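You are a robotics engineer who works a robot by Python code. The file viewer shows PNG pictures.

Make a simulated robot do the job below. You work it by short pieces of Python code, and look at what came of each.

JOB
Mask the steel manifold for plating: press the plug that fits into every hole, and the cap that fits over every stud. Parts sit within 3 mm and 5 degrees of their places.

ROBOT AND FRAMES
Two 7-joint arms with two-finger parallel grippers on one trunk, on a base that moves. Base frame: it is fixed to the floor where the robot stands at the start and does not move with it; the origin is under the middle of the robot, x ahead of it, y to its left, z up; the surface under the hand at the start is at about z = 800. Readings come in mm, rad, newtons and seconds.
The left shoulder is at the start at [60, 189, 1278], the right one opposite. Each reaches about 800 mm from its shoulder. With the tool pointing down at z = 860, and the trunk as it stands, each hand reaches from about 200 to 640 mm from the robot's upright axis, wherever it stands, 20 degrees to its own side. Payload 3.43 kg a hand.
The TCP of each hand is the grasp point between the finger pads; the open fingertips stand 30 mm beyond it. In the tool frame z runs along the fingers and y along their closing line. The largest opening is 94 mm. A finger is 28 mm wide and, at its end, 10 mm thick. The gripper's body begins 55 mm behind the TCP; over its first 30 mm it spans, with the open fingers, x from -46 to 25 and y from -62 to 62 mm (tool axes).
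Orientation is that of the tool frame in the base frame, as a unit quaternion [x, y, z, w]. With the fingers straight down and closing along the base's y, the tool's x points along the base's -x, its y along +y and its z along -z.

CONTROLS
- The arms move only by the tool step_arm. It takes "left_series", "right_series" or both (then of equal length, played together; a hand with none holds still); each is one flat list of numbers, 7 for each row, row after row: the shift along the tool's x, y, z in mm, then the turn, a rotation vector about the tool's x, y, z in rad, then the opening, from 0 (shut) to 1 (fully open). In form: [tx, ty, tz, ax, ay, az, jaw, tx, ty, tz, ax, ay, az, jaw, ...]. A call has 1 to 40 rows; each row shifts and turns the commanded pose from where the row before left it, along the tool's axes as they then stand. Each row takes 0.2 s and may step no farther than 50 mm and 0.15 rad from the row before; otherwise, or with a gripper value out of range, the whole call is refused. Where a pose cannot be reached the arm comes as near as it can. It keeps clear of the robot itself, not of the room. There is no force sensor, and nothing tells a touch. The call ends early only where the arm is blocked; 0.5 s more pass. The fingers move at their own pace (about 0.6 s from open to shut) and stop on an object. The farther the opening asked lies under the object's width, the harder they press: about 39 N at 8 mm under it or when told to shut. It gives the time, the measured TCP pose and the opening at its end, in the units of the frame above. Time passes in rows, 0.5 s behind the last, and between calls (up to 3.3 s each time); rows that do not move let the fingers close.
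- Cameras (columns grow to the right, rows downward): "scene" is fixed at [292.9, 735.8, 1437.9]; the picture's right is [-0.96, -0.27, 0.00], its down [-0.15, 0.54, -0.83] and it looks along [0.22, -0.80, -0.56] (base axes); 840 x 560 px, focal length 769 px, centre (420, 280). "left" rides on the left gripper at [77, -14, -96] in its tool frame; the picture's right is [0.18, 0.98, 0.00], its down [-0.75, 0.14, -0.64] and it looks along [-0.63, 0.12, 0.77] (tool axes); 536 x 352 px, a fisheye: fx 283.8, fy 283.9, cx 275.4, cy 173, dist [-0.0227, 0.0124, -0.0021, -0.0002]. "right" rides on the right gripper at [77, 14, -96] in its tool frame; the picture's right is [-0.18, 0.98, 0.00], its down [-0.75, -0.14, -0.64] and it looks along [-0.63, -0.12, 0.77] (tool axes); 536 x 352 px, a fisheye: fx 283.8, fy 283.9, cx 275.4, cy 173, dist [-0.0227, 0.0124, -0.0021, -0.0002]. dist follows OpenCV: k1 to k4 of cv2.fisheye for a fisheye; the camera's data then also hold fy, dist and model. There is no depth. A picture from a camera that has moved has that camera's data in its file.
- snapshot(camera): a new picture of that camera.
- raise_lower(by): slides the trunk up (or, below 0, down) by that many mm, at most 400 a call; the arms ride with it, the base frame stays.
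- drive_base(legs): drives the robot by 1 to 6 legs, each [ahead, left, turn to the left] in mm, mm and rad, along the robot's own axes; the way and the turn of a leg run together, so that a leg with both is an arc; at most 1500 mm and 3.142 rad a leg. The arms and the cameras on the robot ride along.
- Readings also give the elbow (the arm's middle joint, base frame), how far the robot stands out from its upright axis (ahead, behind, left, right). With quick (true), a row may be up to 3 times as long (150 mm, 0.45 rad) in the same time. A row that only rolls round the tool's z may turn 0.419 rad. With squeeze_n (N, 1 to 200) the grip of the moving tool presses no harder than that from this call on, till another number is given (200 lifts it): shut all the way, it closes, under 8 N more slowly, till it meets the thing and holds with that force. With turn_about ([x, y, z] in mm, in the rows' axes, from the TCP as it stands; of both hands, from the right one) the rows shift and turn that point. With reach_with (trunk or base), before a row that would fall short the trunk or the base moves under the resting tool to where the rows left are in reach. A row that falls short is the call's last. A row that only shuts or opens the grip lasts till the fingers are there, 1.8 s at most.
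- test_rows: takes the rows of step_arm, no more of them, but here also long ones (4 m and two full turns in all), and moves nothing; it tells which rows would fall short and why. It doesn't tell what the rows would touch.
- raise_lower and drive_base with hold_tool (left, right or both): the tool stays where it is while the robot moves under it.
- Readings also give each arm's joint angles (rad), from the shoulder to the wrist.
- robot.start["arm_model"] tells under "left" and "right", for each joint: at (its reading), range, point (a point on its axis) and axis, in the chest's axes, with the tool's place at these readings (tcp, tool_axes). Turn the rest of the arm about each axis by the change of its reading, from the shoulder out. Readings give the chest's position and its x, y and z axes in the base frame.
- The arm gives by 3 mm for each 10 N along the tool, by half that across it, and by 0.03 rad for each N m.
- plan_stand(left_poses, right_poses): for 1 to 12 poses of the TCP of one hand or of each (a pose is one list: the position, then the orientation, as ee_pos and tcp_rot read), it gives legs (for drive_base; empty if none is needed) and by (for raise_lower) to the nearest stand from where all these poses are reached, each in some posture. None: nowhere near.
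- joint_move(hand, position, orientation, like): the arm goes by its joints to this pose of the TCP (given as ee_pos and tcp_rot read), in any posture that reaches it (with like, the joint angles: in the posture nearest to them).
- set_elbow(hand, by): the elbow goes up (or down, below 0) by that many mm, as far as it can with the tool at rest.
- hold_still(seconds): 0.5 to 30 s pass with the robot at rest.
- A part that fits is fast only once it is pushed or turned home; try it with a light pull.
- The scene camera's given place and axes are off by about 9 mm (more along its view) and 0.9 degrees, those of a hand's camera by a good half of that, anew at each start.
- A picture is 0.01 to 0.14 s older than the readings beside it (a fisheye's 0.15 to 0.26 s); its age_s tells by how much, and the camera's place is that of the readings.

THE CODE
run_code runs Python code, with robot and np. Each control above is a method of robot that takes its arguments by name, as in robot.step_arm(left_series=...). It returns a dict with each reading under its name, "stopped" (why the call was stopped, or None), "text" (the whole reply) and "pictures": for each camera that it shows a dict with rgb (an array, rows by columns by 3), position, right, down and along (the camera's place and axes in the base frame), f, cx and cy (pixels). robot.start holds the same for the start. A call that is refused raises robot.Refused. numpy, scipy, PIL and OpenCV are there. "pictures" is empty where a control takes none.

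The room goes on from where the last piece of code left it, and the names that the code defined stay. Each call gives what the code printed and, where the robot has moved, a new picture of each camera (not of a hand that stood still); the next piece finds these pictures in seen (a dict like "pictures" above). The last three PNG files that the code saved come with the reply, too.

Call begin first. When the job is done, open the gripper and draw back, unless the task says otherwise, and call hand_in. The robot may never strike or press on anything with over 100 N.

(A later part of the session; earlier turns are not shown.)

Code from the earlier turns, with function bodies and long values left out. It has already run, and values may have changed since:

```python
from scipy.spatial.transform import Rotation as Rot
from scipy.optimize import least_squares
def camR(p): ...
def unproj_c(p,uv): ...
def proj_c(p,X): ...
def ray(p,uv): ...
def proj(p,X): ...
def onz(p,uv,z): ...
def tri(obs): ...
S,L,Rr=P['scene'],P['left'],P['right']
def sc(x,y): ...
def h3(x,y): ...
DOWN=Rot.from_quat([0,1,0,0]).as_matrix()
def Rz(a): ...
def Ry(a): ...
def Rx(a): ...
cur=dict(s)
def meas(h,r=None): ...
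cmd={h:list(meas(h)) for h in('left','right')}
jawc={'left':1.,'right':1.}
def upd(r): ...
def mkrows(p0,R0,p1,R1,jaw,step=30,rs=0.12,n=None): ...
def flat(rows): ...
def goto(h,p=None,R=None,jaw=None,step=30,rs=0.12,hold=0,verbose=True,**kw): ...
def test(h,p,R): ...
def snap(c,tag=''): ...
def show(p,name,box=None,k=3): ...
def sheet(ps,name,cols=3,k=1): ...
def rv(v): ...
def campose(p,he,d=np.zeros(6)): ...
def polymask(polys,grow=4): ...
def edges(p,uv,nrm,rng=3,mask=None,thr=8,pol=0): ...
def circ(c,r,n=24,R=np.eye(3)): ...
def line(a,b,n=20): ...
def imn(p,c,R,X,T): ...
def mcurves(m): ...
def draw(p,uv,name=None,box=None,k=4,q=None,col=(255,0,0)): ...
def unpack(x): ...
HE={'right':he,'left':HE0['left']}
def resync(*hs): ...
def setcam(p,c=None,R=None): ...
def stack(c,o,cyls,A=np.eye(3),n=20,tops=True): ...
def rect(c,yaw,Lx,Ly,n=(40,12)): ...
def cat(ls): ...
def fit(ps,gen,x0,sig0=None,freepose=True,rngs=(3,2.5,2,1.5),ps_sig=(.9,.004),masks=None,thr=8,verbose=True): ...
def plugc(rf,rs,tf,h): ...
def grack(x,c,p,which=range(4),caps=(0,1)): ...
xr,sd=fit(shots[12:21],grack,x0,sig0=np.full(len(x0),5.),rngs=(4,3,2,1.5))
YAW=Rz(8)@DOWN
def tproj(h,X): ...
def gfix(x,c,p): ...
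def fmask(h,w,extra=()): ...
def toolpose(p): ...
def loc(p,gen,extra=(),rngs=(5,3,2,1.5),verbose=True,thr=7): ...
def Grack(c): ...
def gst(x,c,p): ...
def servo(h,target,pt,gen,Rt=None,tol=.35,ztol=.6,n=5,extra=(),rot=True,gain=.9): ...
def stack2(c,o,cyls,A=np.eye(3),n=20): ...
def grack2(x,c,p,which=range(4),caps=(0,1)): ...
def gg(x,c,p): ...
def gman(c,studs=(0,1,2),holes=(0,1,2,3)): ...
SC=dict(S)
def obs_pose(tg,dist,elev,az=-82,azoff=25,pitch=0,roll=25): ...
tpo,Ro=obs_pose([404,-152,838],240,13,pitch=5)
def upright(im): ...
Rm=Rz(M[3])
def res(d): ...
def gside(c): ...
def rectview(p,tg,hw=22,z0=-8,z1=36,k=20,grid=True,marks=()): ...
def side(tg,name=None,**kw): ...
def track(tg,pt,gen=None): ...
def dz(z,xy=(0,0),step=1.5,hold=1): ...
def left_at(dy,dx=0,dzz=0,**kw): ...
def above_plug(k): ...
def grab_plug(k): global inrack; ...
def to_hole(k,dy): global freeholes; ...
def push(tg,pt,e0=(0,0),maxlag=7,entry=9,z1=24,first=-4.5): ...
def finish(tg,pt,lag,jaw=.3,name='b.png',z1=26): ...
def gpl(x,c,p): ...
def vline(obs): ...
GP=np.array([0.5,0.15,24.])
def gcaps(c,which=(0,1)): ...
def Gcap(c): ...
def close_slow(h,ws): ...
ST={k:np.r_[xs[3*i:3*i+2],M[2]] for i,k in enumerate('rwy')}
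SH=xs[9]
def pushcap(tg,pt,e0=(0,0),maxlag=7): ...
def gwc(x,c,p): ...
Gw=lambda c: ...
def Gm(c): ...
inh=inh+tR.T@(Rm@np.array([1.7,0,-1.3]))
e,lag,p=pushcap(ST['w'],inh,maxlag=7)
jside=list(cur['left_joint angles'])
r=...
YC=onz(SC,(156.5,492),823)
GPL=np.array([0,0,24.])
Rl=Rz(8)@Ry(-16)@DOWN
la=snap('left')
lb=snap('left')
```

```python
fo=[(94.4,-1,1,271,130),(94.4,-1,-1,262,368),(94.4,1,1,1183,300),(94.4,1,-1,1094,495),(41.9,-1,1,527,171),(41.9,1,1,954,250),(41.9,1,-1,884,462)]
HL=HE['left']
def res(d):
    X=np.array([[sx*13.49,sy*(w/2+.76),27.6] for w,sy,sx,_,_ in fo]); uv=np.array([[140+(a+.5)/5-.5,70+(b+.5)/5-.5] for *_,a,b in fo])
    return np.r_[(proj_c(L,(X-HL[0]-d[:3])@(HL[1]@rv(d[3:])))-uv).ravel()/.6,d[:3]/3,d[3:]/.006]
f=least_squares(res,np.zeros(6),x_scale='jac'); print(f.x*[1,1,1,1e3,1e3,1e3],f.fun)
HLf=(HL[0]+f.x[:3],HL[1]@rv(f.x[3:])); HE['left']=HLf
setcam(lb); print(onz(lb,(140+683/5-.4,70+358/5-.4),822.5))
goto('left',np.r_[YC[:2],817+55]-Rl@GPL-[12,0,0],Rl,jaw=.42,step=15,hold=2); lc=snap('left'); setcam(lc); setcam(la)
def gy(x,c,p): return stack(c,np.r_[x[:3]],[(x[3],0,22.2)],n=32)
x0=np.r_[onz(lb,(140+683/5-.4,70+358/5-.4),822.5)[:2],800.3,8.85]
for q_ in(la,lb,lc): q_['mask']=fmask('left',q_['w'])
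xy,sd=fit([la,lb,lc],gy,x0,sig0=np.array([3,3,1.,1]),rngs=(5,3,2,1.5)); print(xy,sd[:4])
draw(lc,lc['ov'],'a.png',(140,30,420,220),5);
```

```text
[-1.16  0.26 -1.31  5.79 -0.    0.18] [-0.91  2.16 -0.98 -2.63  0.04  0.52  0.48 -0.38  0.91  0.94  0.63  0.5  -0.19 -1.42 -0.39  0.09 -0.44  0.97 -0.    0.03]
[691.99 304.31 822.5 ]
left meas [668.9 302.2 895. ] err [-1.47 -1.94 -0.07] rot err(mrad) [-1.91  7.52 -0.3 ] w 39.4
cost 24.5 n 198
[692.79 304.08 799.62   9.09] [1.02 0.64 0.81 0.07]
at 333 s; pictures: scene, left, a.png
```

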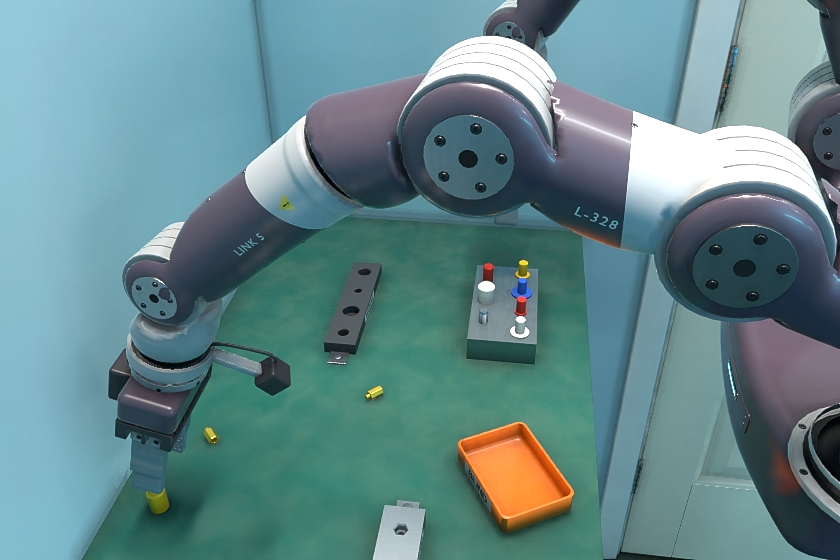

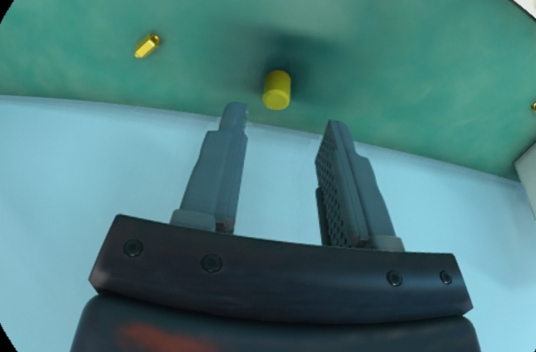

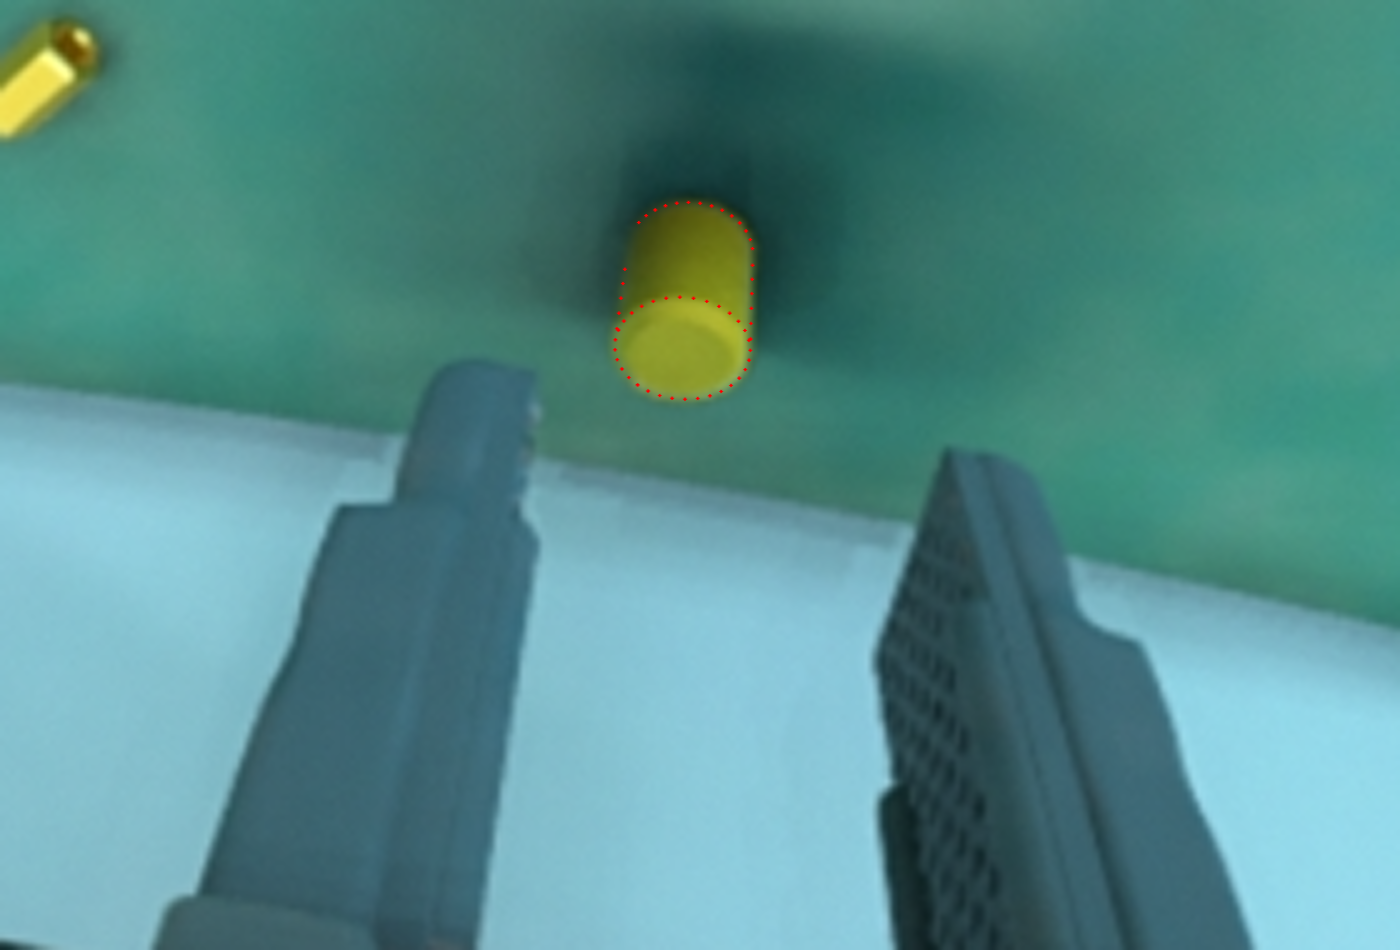

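```python
Gy=lambda c:gy(xy,c,None)
tg=np.r_[xy[0]-1,xy[1],815.5]
off=lc['tp']-cmd['left'][0]
goto('left',tg+[0,0,22]-Rl@GPL-off,step=8,hold=2)
p,tp,tR=servo('left',tg+[0,0,22],GPL,Gy,Rt=Rl,tol=1,ztol=1.2,gain=.8,n=2,rot=False)
goto('left',cmd['left'][0]+[0,0,-22],step=5,hold=2)
p,tp,tR=servo('left',tg,GPL,Gy,Rt=Rl,tol=.6,ztol=1,gain=.6,n=4,rot=False)
pre=p
draw(p,p['ov'],'a.png',(200,70,380,200),6); show(snap('scene'),'b.png',(90,400,230,540),7)
```

```text
left meas [685.9 305.4 860.1] err [-0.81  0.29 -0.54] rot err(mrad) [-3.33  3.45 -2.59] w 39.4
 servo 0 err [-0.06 -2.17  0.68] rot [ 5.91 -4.01  2.59] vis-read [-0.51  0.08 -0.17] read-cmd [-0.81  0.29 -0.54] n 52
 servo 1 err [0.53 0.35 0.2 ] rot [ 5.35 -2.1   2.41] vis-read [-0.24  1.85 -0.01] read-cmd [-1.66 -2.27 -0.78] n 59
left meas [685.1 301.8 838.7] err [-1.56 -1.57 -0.48] rot err(mrad) [-3.33  3.45 -2.59] w 39.4
 servo 0 err [0.23 1.19 0.26] rot [ 4.75 -2.91  2.57] vis-read [-0.02  0.3  -0.36] read-cmd [-1.56 -1.57 -0.48] n 46
 servo 1 err [0.59 0.55 0.23] rot [ 5.37 -2.18  2.59] vis-read [ 0.7   0.15 -0.54] read-cmd [-2.8  -1.49 -0.44] n 48
 servo 2 err [ 0.58 -0.15 -0.7 ] rot [ 4.75 -4.02  2.44] vis-read [ 0.15  1.74 -0.7 ] read-cmd [-2.55 -2.72  0.52] n 45
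at 338 s; pictures: scene, left, a.png, b.png
```

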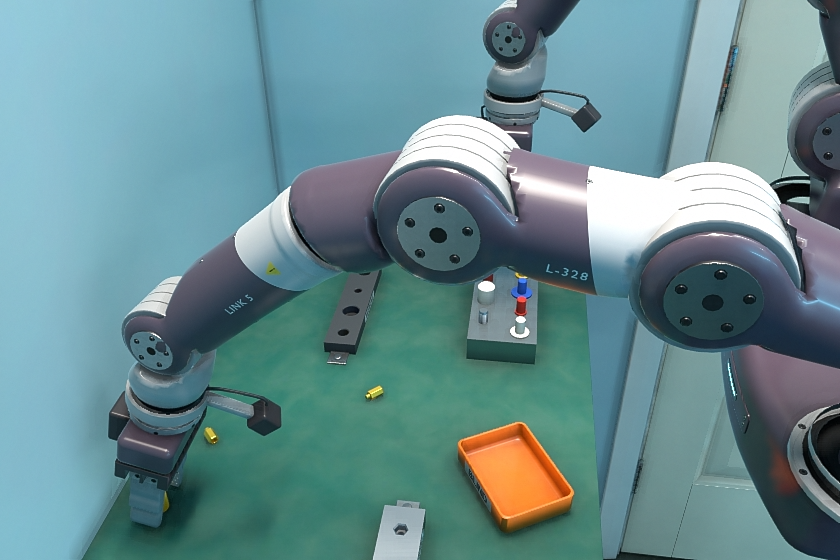

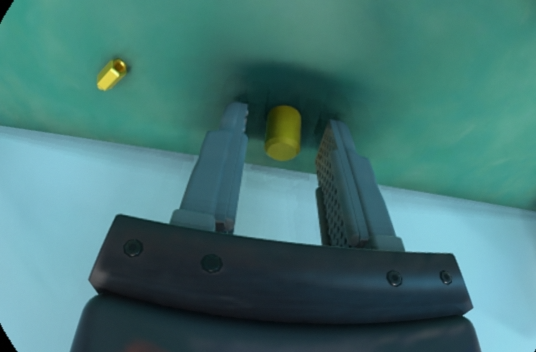

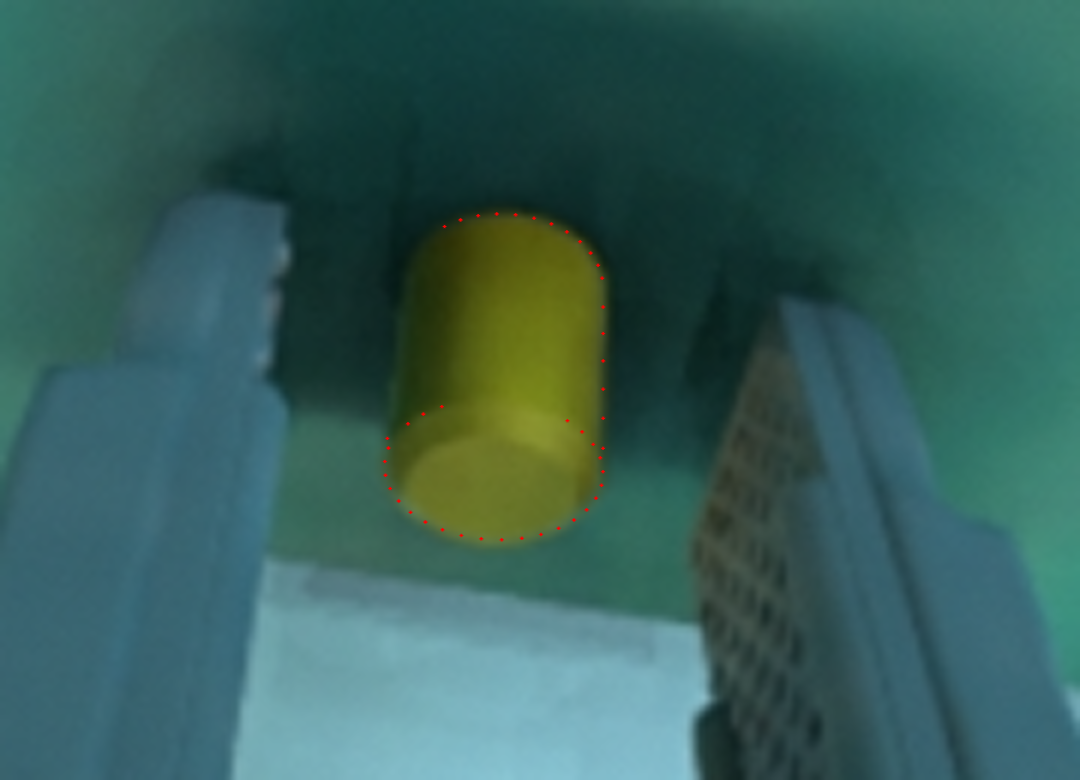

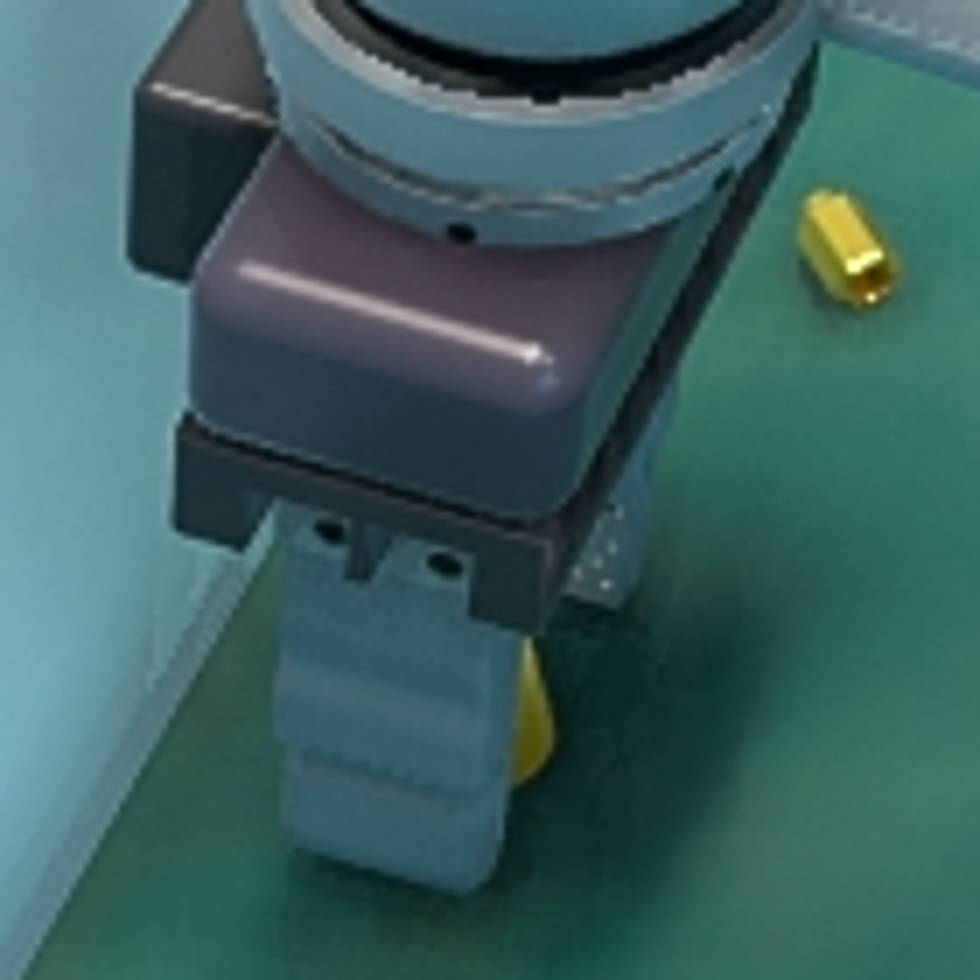

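```python
close_slow('left',[31,25,21,18,15,10])
lg=snap('left'); zg=np.mean([pre['tp'][2],lg['tp'][2]]); zc=cmd['left'][0][2]; print(zg,zc)
goto('left',cmd['left'][0]+[0,0,5],step=2,verbose=False)
goto('left',cmd['left'][0]+[-25,0,70],step=10,hold=2); lh=snap('left')
Rl2=Rz(-25)@Rl
print(onz(SC,(374,393),805),test('left',[515,40,900],Rl2),test('left',[515,40,838],Rl2))
goto('left',[515,40,905],Rl2)
goto('left',[515,40,zc+7],Rl2,step=10,hold=2); li=snap('left')
sheet([draw(q,None,box=(240,85,320,175),k=5) for q in(pre,lg,lh,li)],'b.png',4)
```

```text
width 16.6
839.75 839.4753546268308
left meas [659.7 302.9 913.7] err [-2.45 -1.52 -0.78] rot err(mrad) [-5.86  7.25 -0.85] w 16.6
[534.86  95.38 805.  ] every row is in reach every row is in reach
left meas [511.6  37.1 909.3] err [-3.4 -2.9  4.3] rot err(mrad) [-2.96  1.9   2.44] w 16.6
left meas [512.8  38.3 848.3] err [-2.2  -1.7   1.82] rot err(mrad) [-2.96  1.9   2.44] w 16.6
at 349 s; pictures: scene, left, b.png
```

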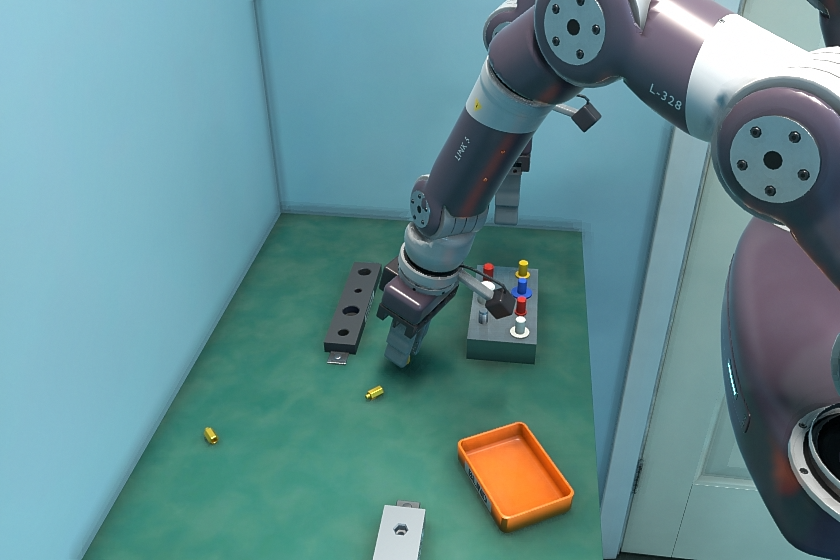

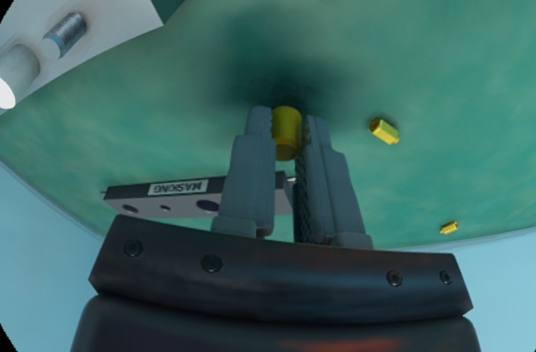

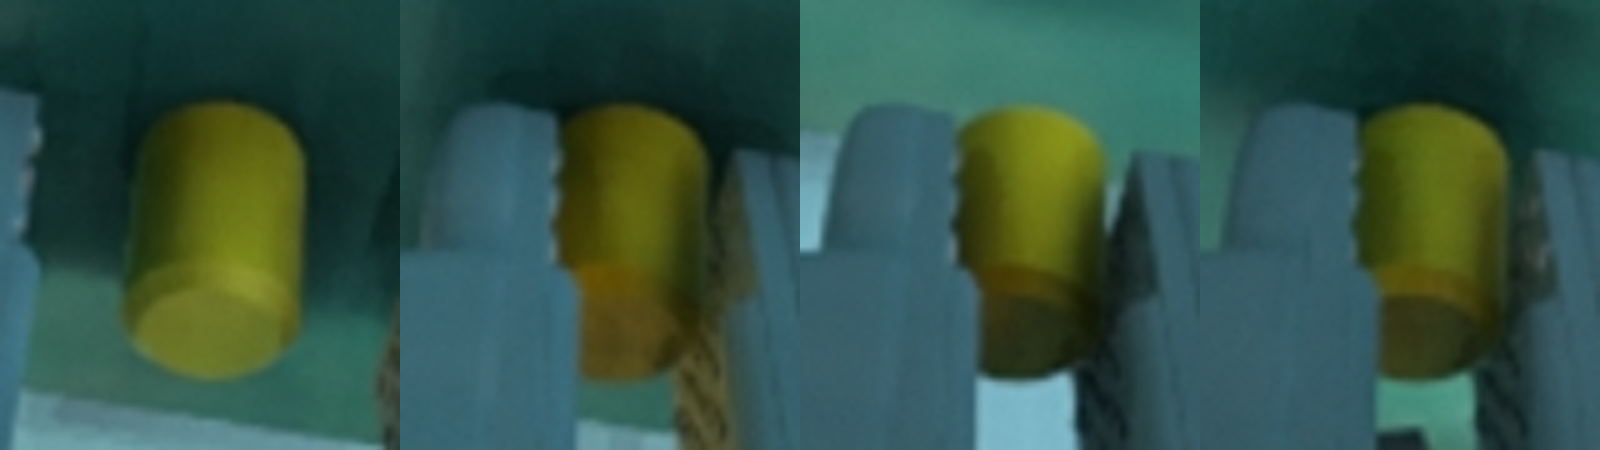

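```python
for d_ in (-5,-2,-1.5,-1.5,-1.5,-1):
    goto('left',cmd['left'][0]+[0,0,d_],step=2,hold=1)
    if cur['left_ee_pos'][2]-cmd['left'][0][2]>3.6 and cur['left_ee_pos'][2]<842: break
lj=snap('left')
rows=[[0]*6+[w/94] for w in (10,14,18,22,28,36,36,36)]
upd(robot.step_arm(left_series=flat(rows))); jawc['left']=36/94
lk=snap('left')
goto('left',cmd['left'][0]+[0,0,40],step=8,hold=1); ll=snap('left')
sheet([draw(q,None,box=(240,60,320,175),k=5) for q in(li,lj,lk,ll)],'b.png',4)
```

```text
left meas [511.6  37.  844.5] err [-3.4  -3.    3.02] rot err(mrad) [-2.96  1.9   2.44] w 16.6
left meas [511.3  38.  841.3] err [-3.7  -2.    1.82] rot err(mrad) [-2.96  1.9   2.44] w 16.6
left meas [512.8  37.9 839.9] err [-2.2  -2.1   1.92] rot err(mrad) [-2.96  1.9   2.44] w 16.6
left meas [512.8  38.  839.1] err [-2.2  -2.    2.62] rot err(mrad) [-2.96  1.9   2.44] w 16.6
left meas [512.8  37.9 839.1] err [-2.2  -2.1   4.12] rot err(mrad) [-3.25 -0.05  2.48] w 16.6
left meas [513.4  37.2 875.8] err [-1.6  -2.8   0.82] rot err(mrad) [-6.86  4.49  3.81] w 35.3
at 355 s; pictures: scene, left, b.png
```

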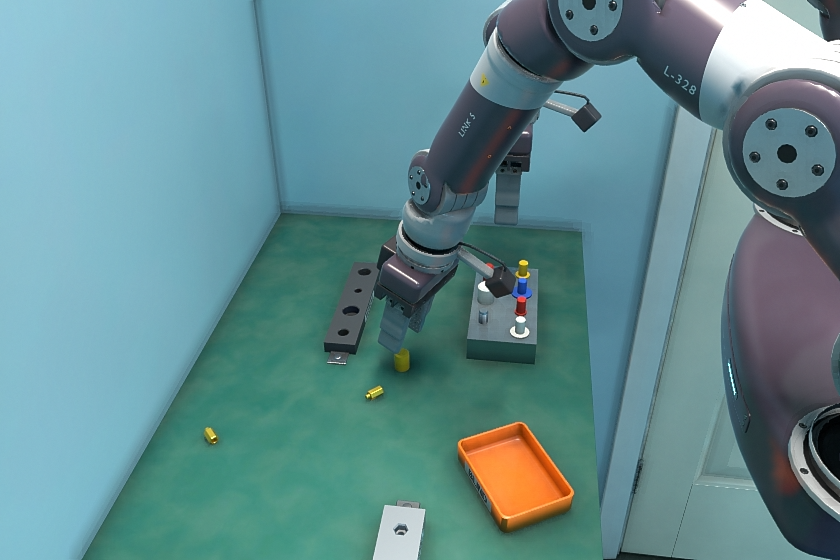

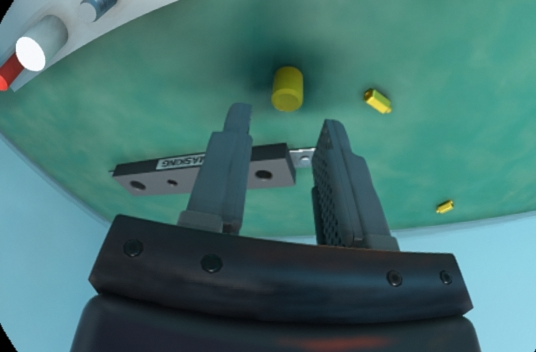

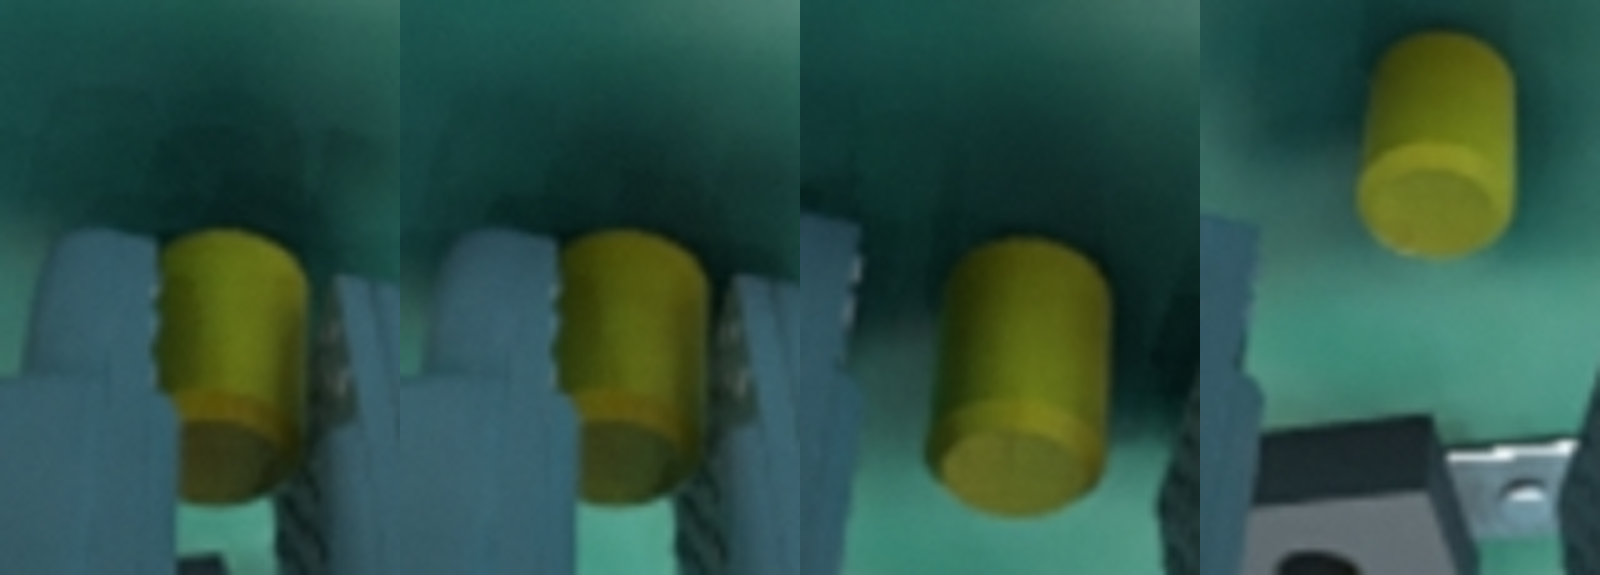

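```python
Y2=onz(SC,(402,354),822.5); print(Y2)
goto('left',[500,70,960],Rl2)
goto('left',[400,340,1060],DOWN,jaw=0)
HE['left']=HL
qq=Rot.from_matrix(Ro).as_quat()
r=upd(robot.joint_move(hand='left',position=[float(v) for v in tpo+[20,190,130]],orientation=[float(v) for v in qq],like=jside)); resync('left'); print(cur['left_joint angles'])
goto('left',tpo+[10,240,120],Ro)
resync('right')
goto('right',[500,-40,930],YAW,jaw=.42); goto('right',[Y2[0]-25,Y2[1]-10,905],YAW,hold=2); ra=snap('right')
goto('right',np.r_[Y2[:2],816.5+35]-YAW@GP,YAW,step=10,hold=2); rb=snap('right')
def gy2(x,c,p): return cat([stack(c,np.r_[x[:3]],[(8.9,0,22.2)],n=32),gman(c,holes=()),rect(xr[:3],xr[3],xr[4],xr[5])])
for q_ in(ra,rb): q_['mask']=fmask('right',q_['w']); setcam(q_)
xy2,sd=fit([ra,rb],gy2,[Y2[0],Y2[1],800.3],sig0=np.array([4,4,.7]),rngs=(7,4,2,1.5)); print(xy2,sd[:3])
draw(rb,rb['ov'],'a.png',k=3);
```

```text
[517.48  39.11 822.5 ]
left meas [497.5  68.2 962.7] err [-2.5 -1.8  2.7] rot err(mrad) [-7.15  2.53  3.85] w 35.3
left meas [ 396.8  337.9 1060.7] err [-3.2 -2.1  0.7] rot err(mrad) [-6.  2.  2.] w 0.0
[0.171, 0.838, 0.106, 1.752, -2.032, -1.686, 1.532]
left meas [ 423.8  204.7 1023. ] err [-1.58  0.37 -0.4 ] rot err(mrad) [0.71 3.26 3.24] w 0.0
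right meas [501.4 -41.1 928.9] err [ 1.4 -1.1 -1.1] rot err(mrad) [-3.71 -4.27  2.42] w 39.8
right meas [492.6  28.7 903.9] err [ 0.12 -0.41 -1.1 ] rot err(mrad) [-3.71 -4.27  2.42] w 39.8
right meas [520.1  38.9 876.2] err [ 2.11 -0.13  0.7 ] rot err(mrad) [-3.71 -4.27  2.42] w 39.8
cost 38.6 n 321
[519.48  36.   799.79] [0.26 0.12 0.49]
at 368 s; pictures: scene, right, left, a.png
```

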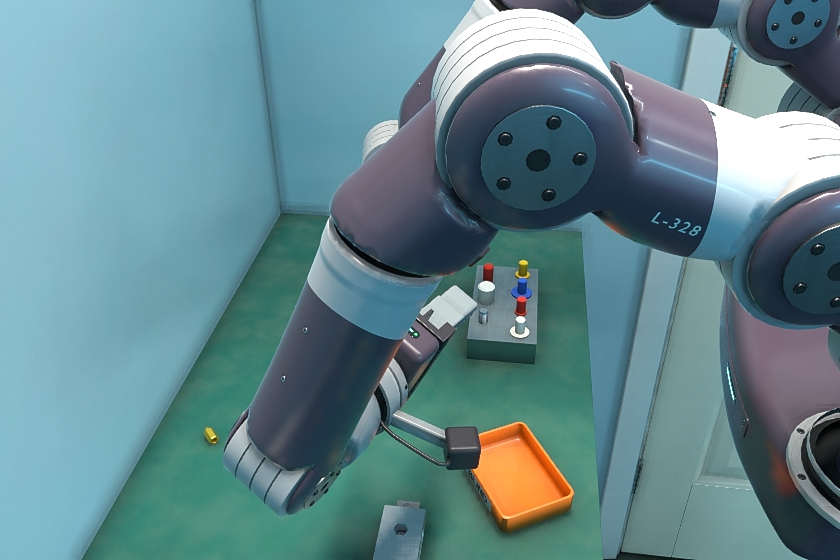

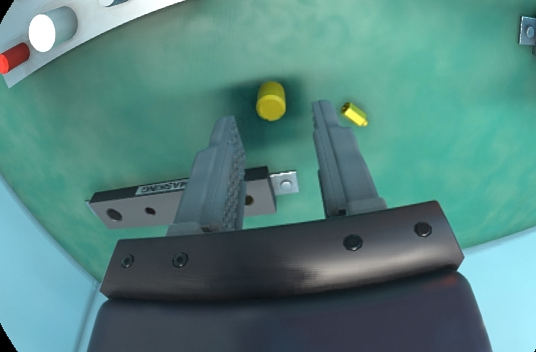

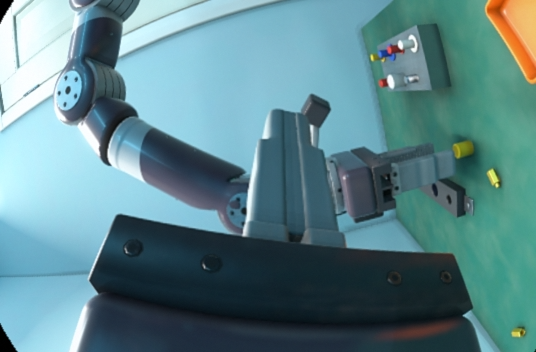

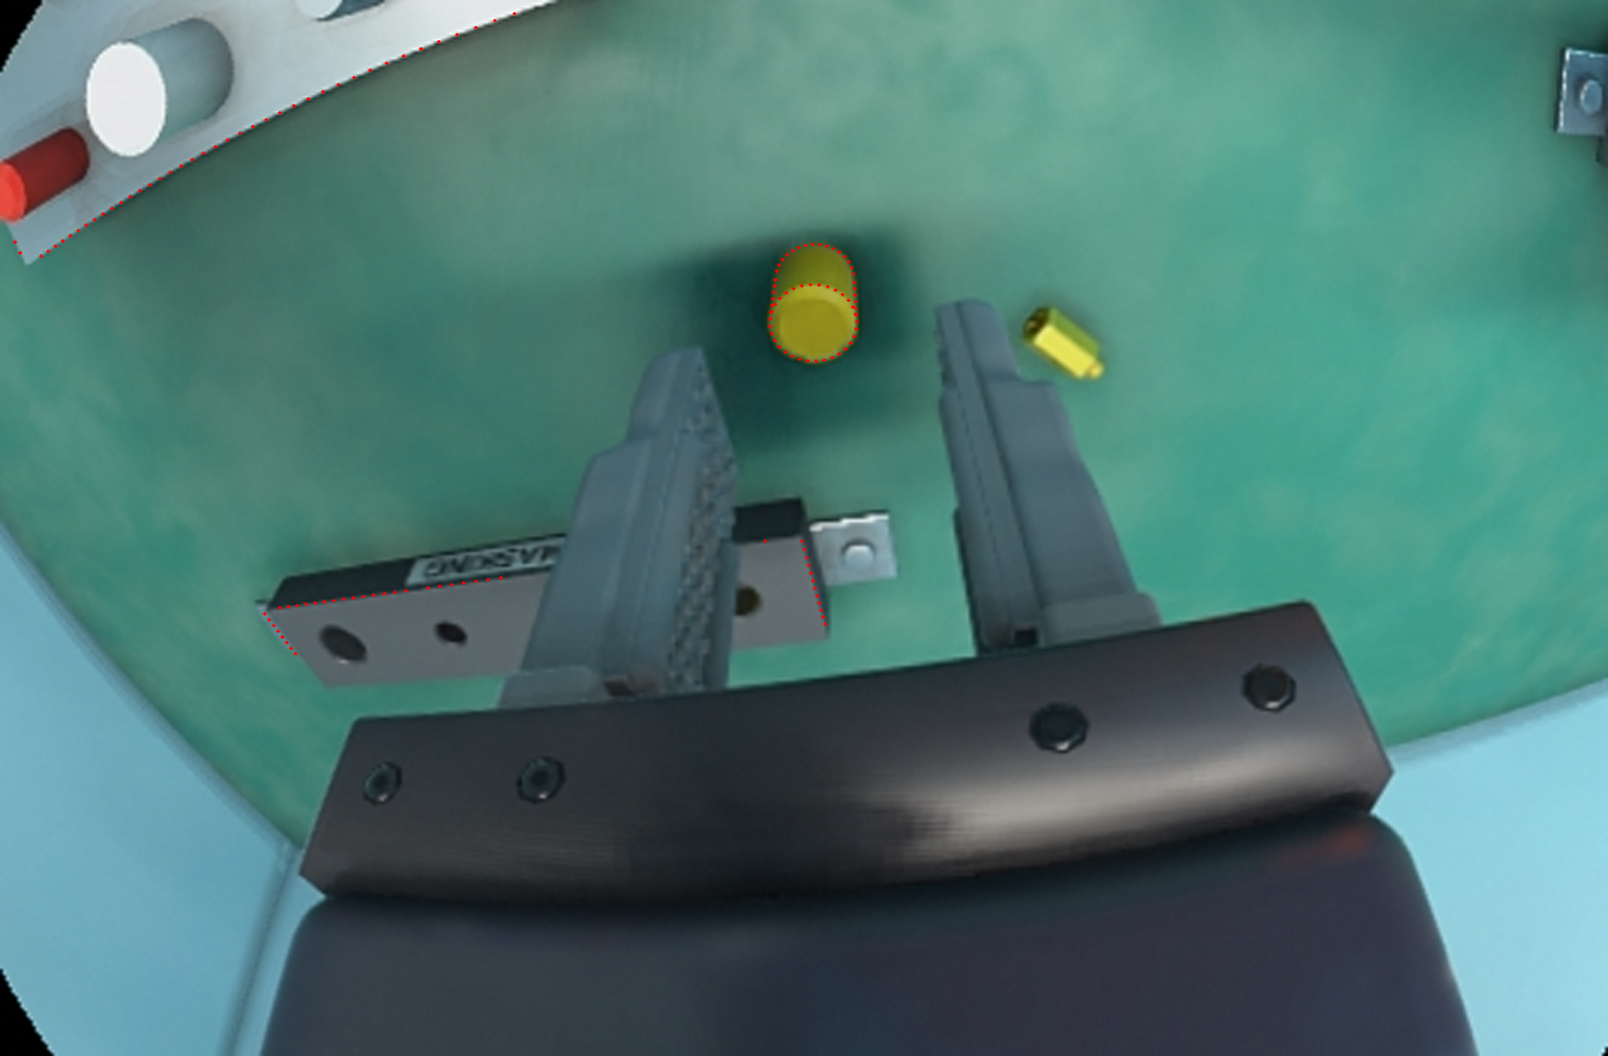

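```python
Gw=lambda c:gy2(xy2,c,None)
tg=np.r_[xy2[:2],816.5]
tp,tR=toolpose(rb); d_=tg+[0,0,20]-(tp+tR@GP); dz(d_[2],d_[:2],step=6,hold=2)
p,tp,tR=servo('right',tg+[0,0,20],GP,Gw,tol=.8,ztol=1,gain=.8,n=2)
dz(-20,step=5,hold=2)
p,tp,tR=servo('right',tg,GP,Gw,tol=.4,ztol=.8,gain=.6,n=5,rot=False)
pre=p; v0=tR.T@(xy2-tp); print('cap base in tool',v0)
close_slow('right',[31,25,21,18,15,10])
pg=snap('right')
dz(5,step=2); dz(40,step=8,hold=2); ph=snap('right')
inh=v0.copy(); inh[1]=.15
goto('right',np.r_[cmd['right'][0][:2],920],YAW); goto('right',np.r_[ST['y'][:2],920],YAW)
goto('right',ST['y']+[0,0,SH+11]-YAW@inh,YAW,step=10,hold=2)
goto('left',tpo+[0,140,50],Ro); left_at(112,dzz=4)
p,tp,tR=servo('right',ST['y']+[0,0,SH+7],inh,Gm,tol=.5,ztol=1,gain=.7,n=3)
print('cap base rel. stud',Rm.T@(tp+tR@inh-ST['y']))
side(ST['y'],'a.png',z0=-4,z1=44,k=18)
sheet([draw(q,None,box=(235,85,315,175),k=5) for q in(pre,pg,ph)]+[draw(p,proj(p,stack(p['c'],tp+tR@inh,[(8.9,0,22.3)],n=32)[0]),None,(235,85,315,175),5)],'b.png',4)
```

```text
servo 0 err [ 0.22 -0.55  0.61] rot [9.47 3.94 0.06] vis-read [ 0.08  1.6  -0.71] read-cmd [ 2.61 -0.39 -0.27] n 139
 servo 1 err [-0.56  0.06 -0.06] rot [-0.62 -0.71 -1.29] vis-read [ 0.47  0.64 -1.44] read-cmd [2.86 0.31 0.64] n 136
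 servo 0 err [-1.03  0.63  0.19] rot [ 1.01  1.19 -0.33] vis-read [ 1.   -0.19 -1.29] read-cmd [2.76 0.61 0.24] n 125
 servo 1 err [-0.16  0.4  -0.09] rot [1.17 2.34 0.21] vis-read [0.1  0.15 0.19] read-cmd [ 3.38  0.13 -1.07] n 123
 servo 2 err [-0.14  0.06  0.72] rot [ 0.57  1.44 -0.29] vis-read [ 0.1   0.47 -0.72] read-cmd [ 3.48 -0.11 -0.92] n 120
cap base in tool [ 0.65  0.25 39.99]
width 16.7
right meas [517.6  36.7 921.1] err [1.08 1.19 1.1 ] rot err(mrad) [-5.57 -6.41  2.56] w 16.7
right meas [436.6 -37.3 921.2] err [1.17 0.5  1.2 ] rot err(mrad) [-5.57 -6.41  2.56] w 16.7
right meas [436.7 -38.4 902.6] err [ 0.61 -0.54  1.37] rot err(mrad) [-5.57 -6.41  2.56] w 16.7
left meas [412.6 104.5 953. ] err [-2.78  0.17 -0.4 ] rot err(mrad) [-1.92  2.34  1.24] w 0.0
left meas [396.2  78.7 905.2] err [-3.49 -1.52 -2.2 ] rot err(mrad) [-1.92  2.34  1.24] w 0.0
 servo 0 err [-0.76  0.59 -5.1 ] rot [ 2.6   8.66 -2.32] vis-read [ 1.21  0.25 -0.47] read-cmd [-0.79 -0.74  1.57] n 230
 servo 1 err [-0.35 -0.16 -1.41] rot [-2.12 -3.43  6.06] vis-read [-0.92 -0.19 -0.06] read-cmd [ 1.7  -0.07  1.05] n 236
 servo 2 err [-1.35  0.05  0.33] rot [-0.17  0.31  2.93] vis-read [-0.47  0.58 -0.1 ] read-cmd [ 2.44 -0.93  0.34] n 233
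 servo 3 err [-0.02 -0.19 -0.23] rot [0.22 0.21 3.1 ] vis-read [-0.3  -0.26 -0.75] read-cmd [1.89 0.14 1.31] n 236
cap base rel. stud [ 0.04  0.19 25.51]
at 385 s; pictures: scene, right, left, a.png, b.png
```

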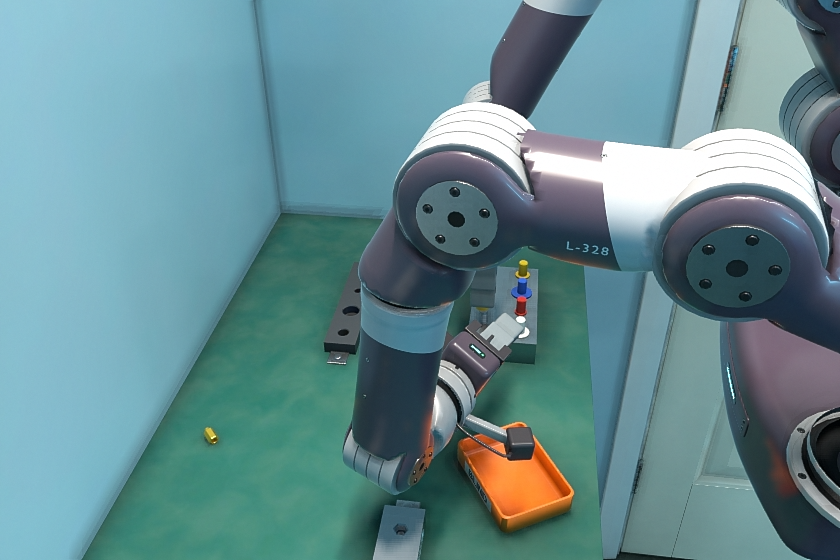

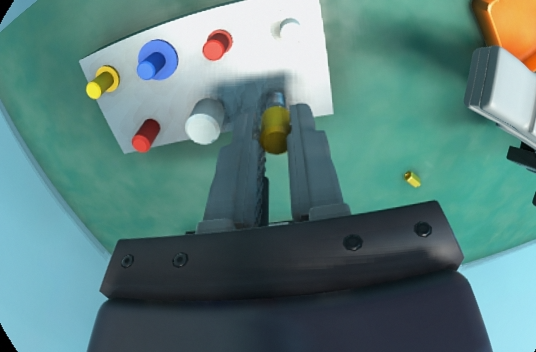

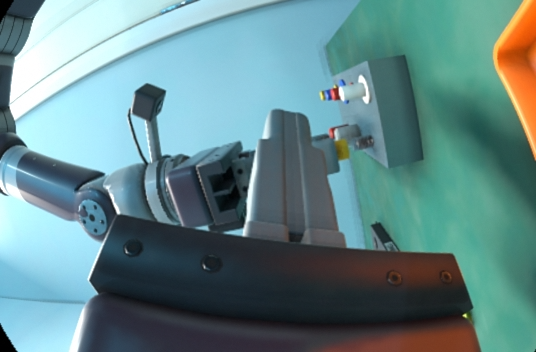

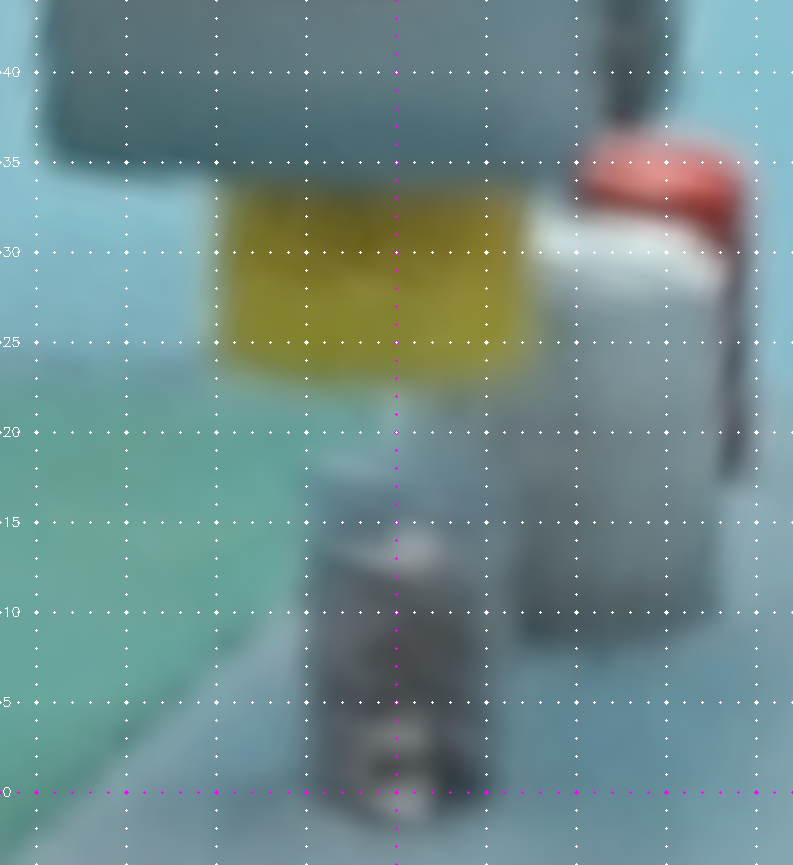

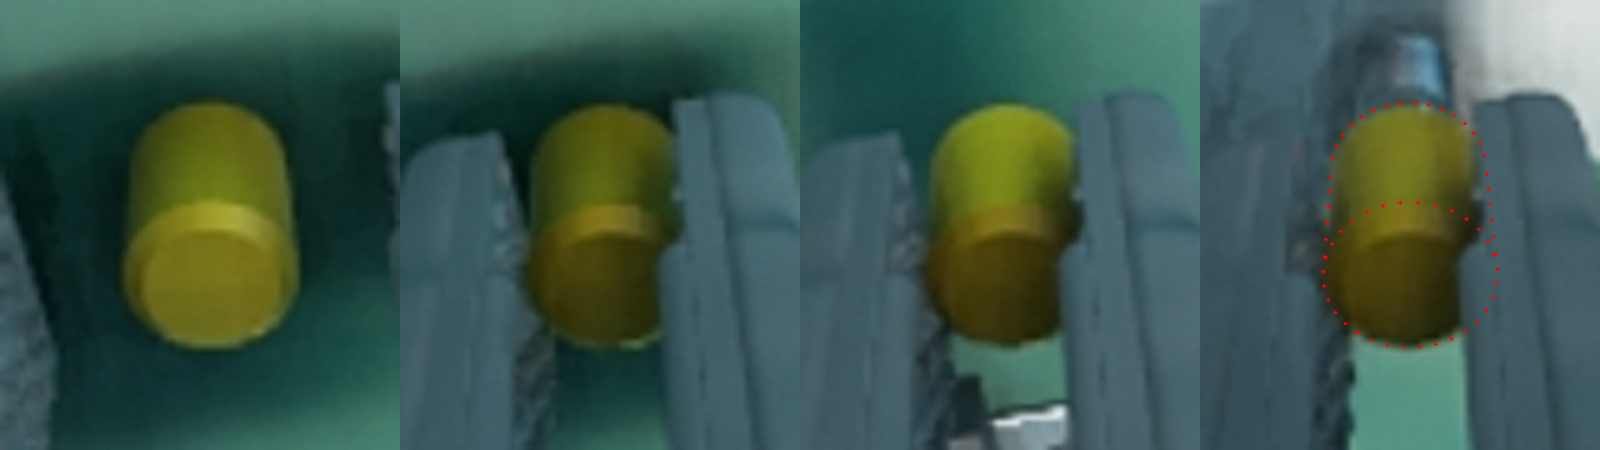

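```python
inh=inh+tR.T@(Rm@np.array([1.3,0,-1.8]))
dz(-2.3,(-1.3,-.35),step=3,hold=2)
p,tp,tR=servo('right',ST['y']+[0,0,SH+3],inh,Gm,tol=.4,ztol=1,gain=.6,n=6,rot=False)
side(ST['y'],'a.png',z0=-4,z1=40,k=18);
```

```text
servo 0 err [ 0.21 -0.49 -0.79] rot [-0.08  0.11  3.02] vis-read [-0.91 -0.06  1.02] read-cmd [2.29 0.39 0.21] n 240
 servo 1 err [0.17 0.25 0.44] rot [-0.25 -0.21  2.95] vis-read [-0.95 -0.71 -0.22] read-cmd [2.26 0.59 0.68] n 235
at 386 s; pictures: scene, right, a.png
```

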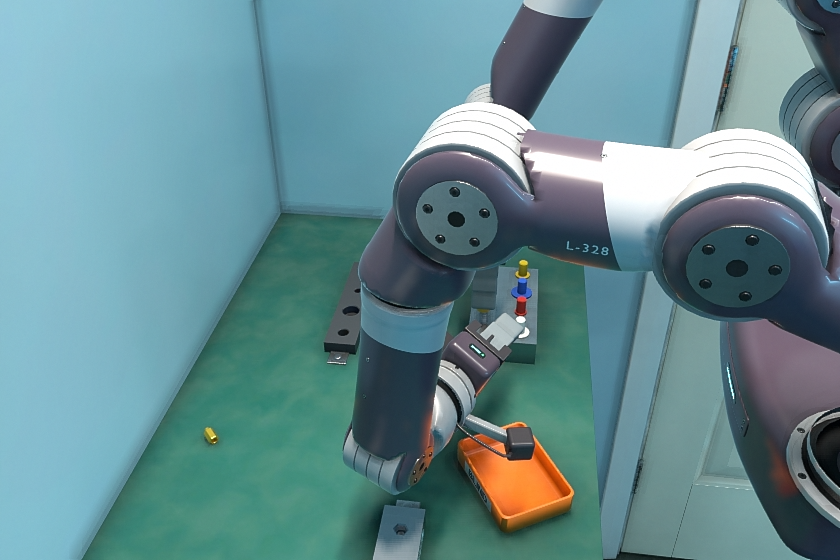

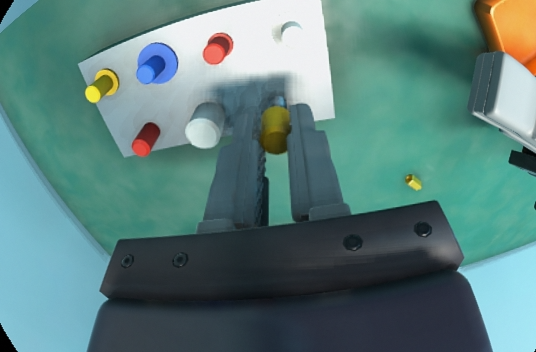

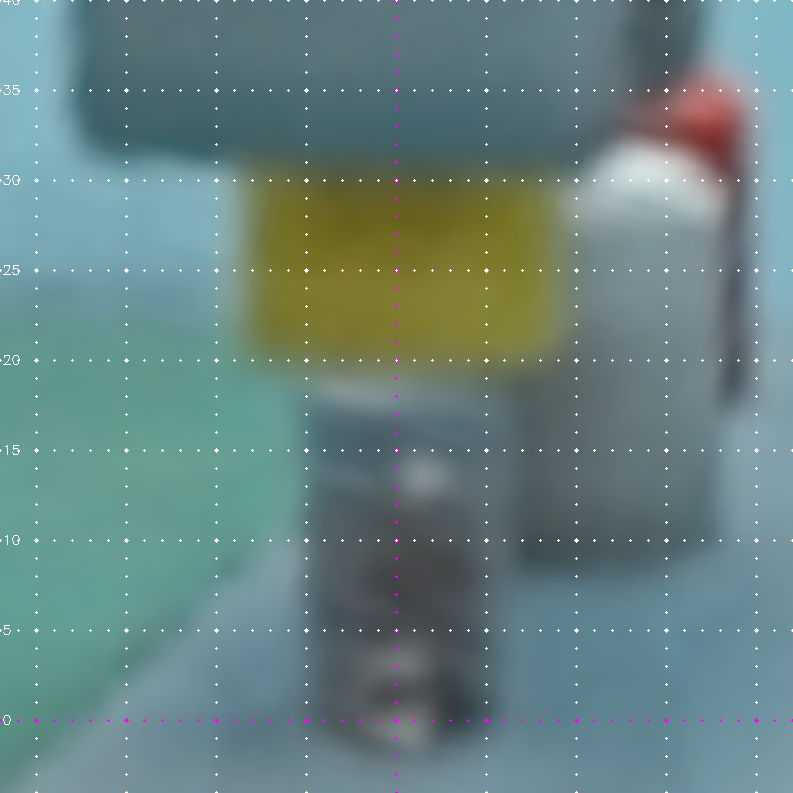

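```python
e,lag,p=pushcap(ST['y'],inh,maxlag=8)
show(p,'b.png',(235,85,315,175),5)
```

```text
part [-0.17 -0.25 20.82] lag(vis-cmd) [ 1.32 -0.12  0.45] read-cmd [2.26 0.59 0.68] w 16.7 tilt [ 0.22  0.44 -2.97]
 part [-0.37  0.39 19.6 ] lag(vis-cmd) [1.13 0.55 1.73] read-cmd [ 2.46 -0.81  0.28] w 16.7 tilt [-0.52  0.9  -2.71]
 part [ 0.45  0.06 17.46] lag(vis-cmd) [1.74 0.39 2.09] read-cmd [1.77 1.98 0.78] w 16.7 tilt [ 0.05  0.4  -3.14]
 part [ 0.19  0.69 15.9 ] lag(vis-cmd) [1.76 1.08 3.03] read-cmd [2.3  0.61 1.28] w 16.7 tilt [-0.57  1.53 -2.92]
 part [ 0.02  0.32 12.37] lag(vis-cmd) [1.64 1.01 2.  ] read-cmd [2.89 0.16 0.18] w 16.7 tilt [ 0.34  0.42 -3.01]
 part [-0.12 -0.08  9.1 ] lag(vis-cmd) [1.5  0.59 1.23] read-cmd [0.69 1.46 0.88] w 16.7 tilt [ 0.84  0.49 -2.96]
 part [-0.06 -0.14  6.88] lag(vis-cmd) [1.67 0.54 1.51] read-cmd [2.09 0.46 0.78] w 16.7 tilt [ 0.59  3.16 -2.7 ]
 part [-0.14 -0.22  4.43] lag(vis-cmd) [1.49 0.47 1.56] read-cmd [2.29 0.36 0.18] w 16.7 tilt [ 0.53  0.84 -2.86]
 part [-0.28 -0.3   2.05] lag(vis-cmd) [1.32 0.35 1.68] read-cmd [ 2.19 -0.04  0.78] w 16.7 tilt [ 1.43  0.12 -2.61]
 part [-0.27 -0.3   0.02] lag(vis-cmd) [1.32 0.34 2.15] read-cmd [1.49 0.06 1.98] w 16.7 tilt [ 1.84 -0.19 -2.76]
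 part [-0.26 -0.27 -0.05] lag(vis-cmd) [1.3  0.33 4.58] read-cmd [1.49 0.06 4.48] w 16.7 tilt [ 2.54 -0.88 -2.51]
 part [-0.35 -0.12 -0.02] lag(vis-cmd) [1.27 0.53 7.11] read-cmd [1.49 0.26 6.98] w 16.7 tilt [ 1.35  0.64 -2.33]
 part [-0.38 -0.07 -0.04] lag(vis-cmd) [1.21 0.61 9.59] read-cmd [1.49 0.36 8.98] w 16.7 tilt [ 0.66 -0.18 -2.2 ]
at 395 s; pictures: scene, right, a.png, b.png
```

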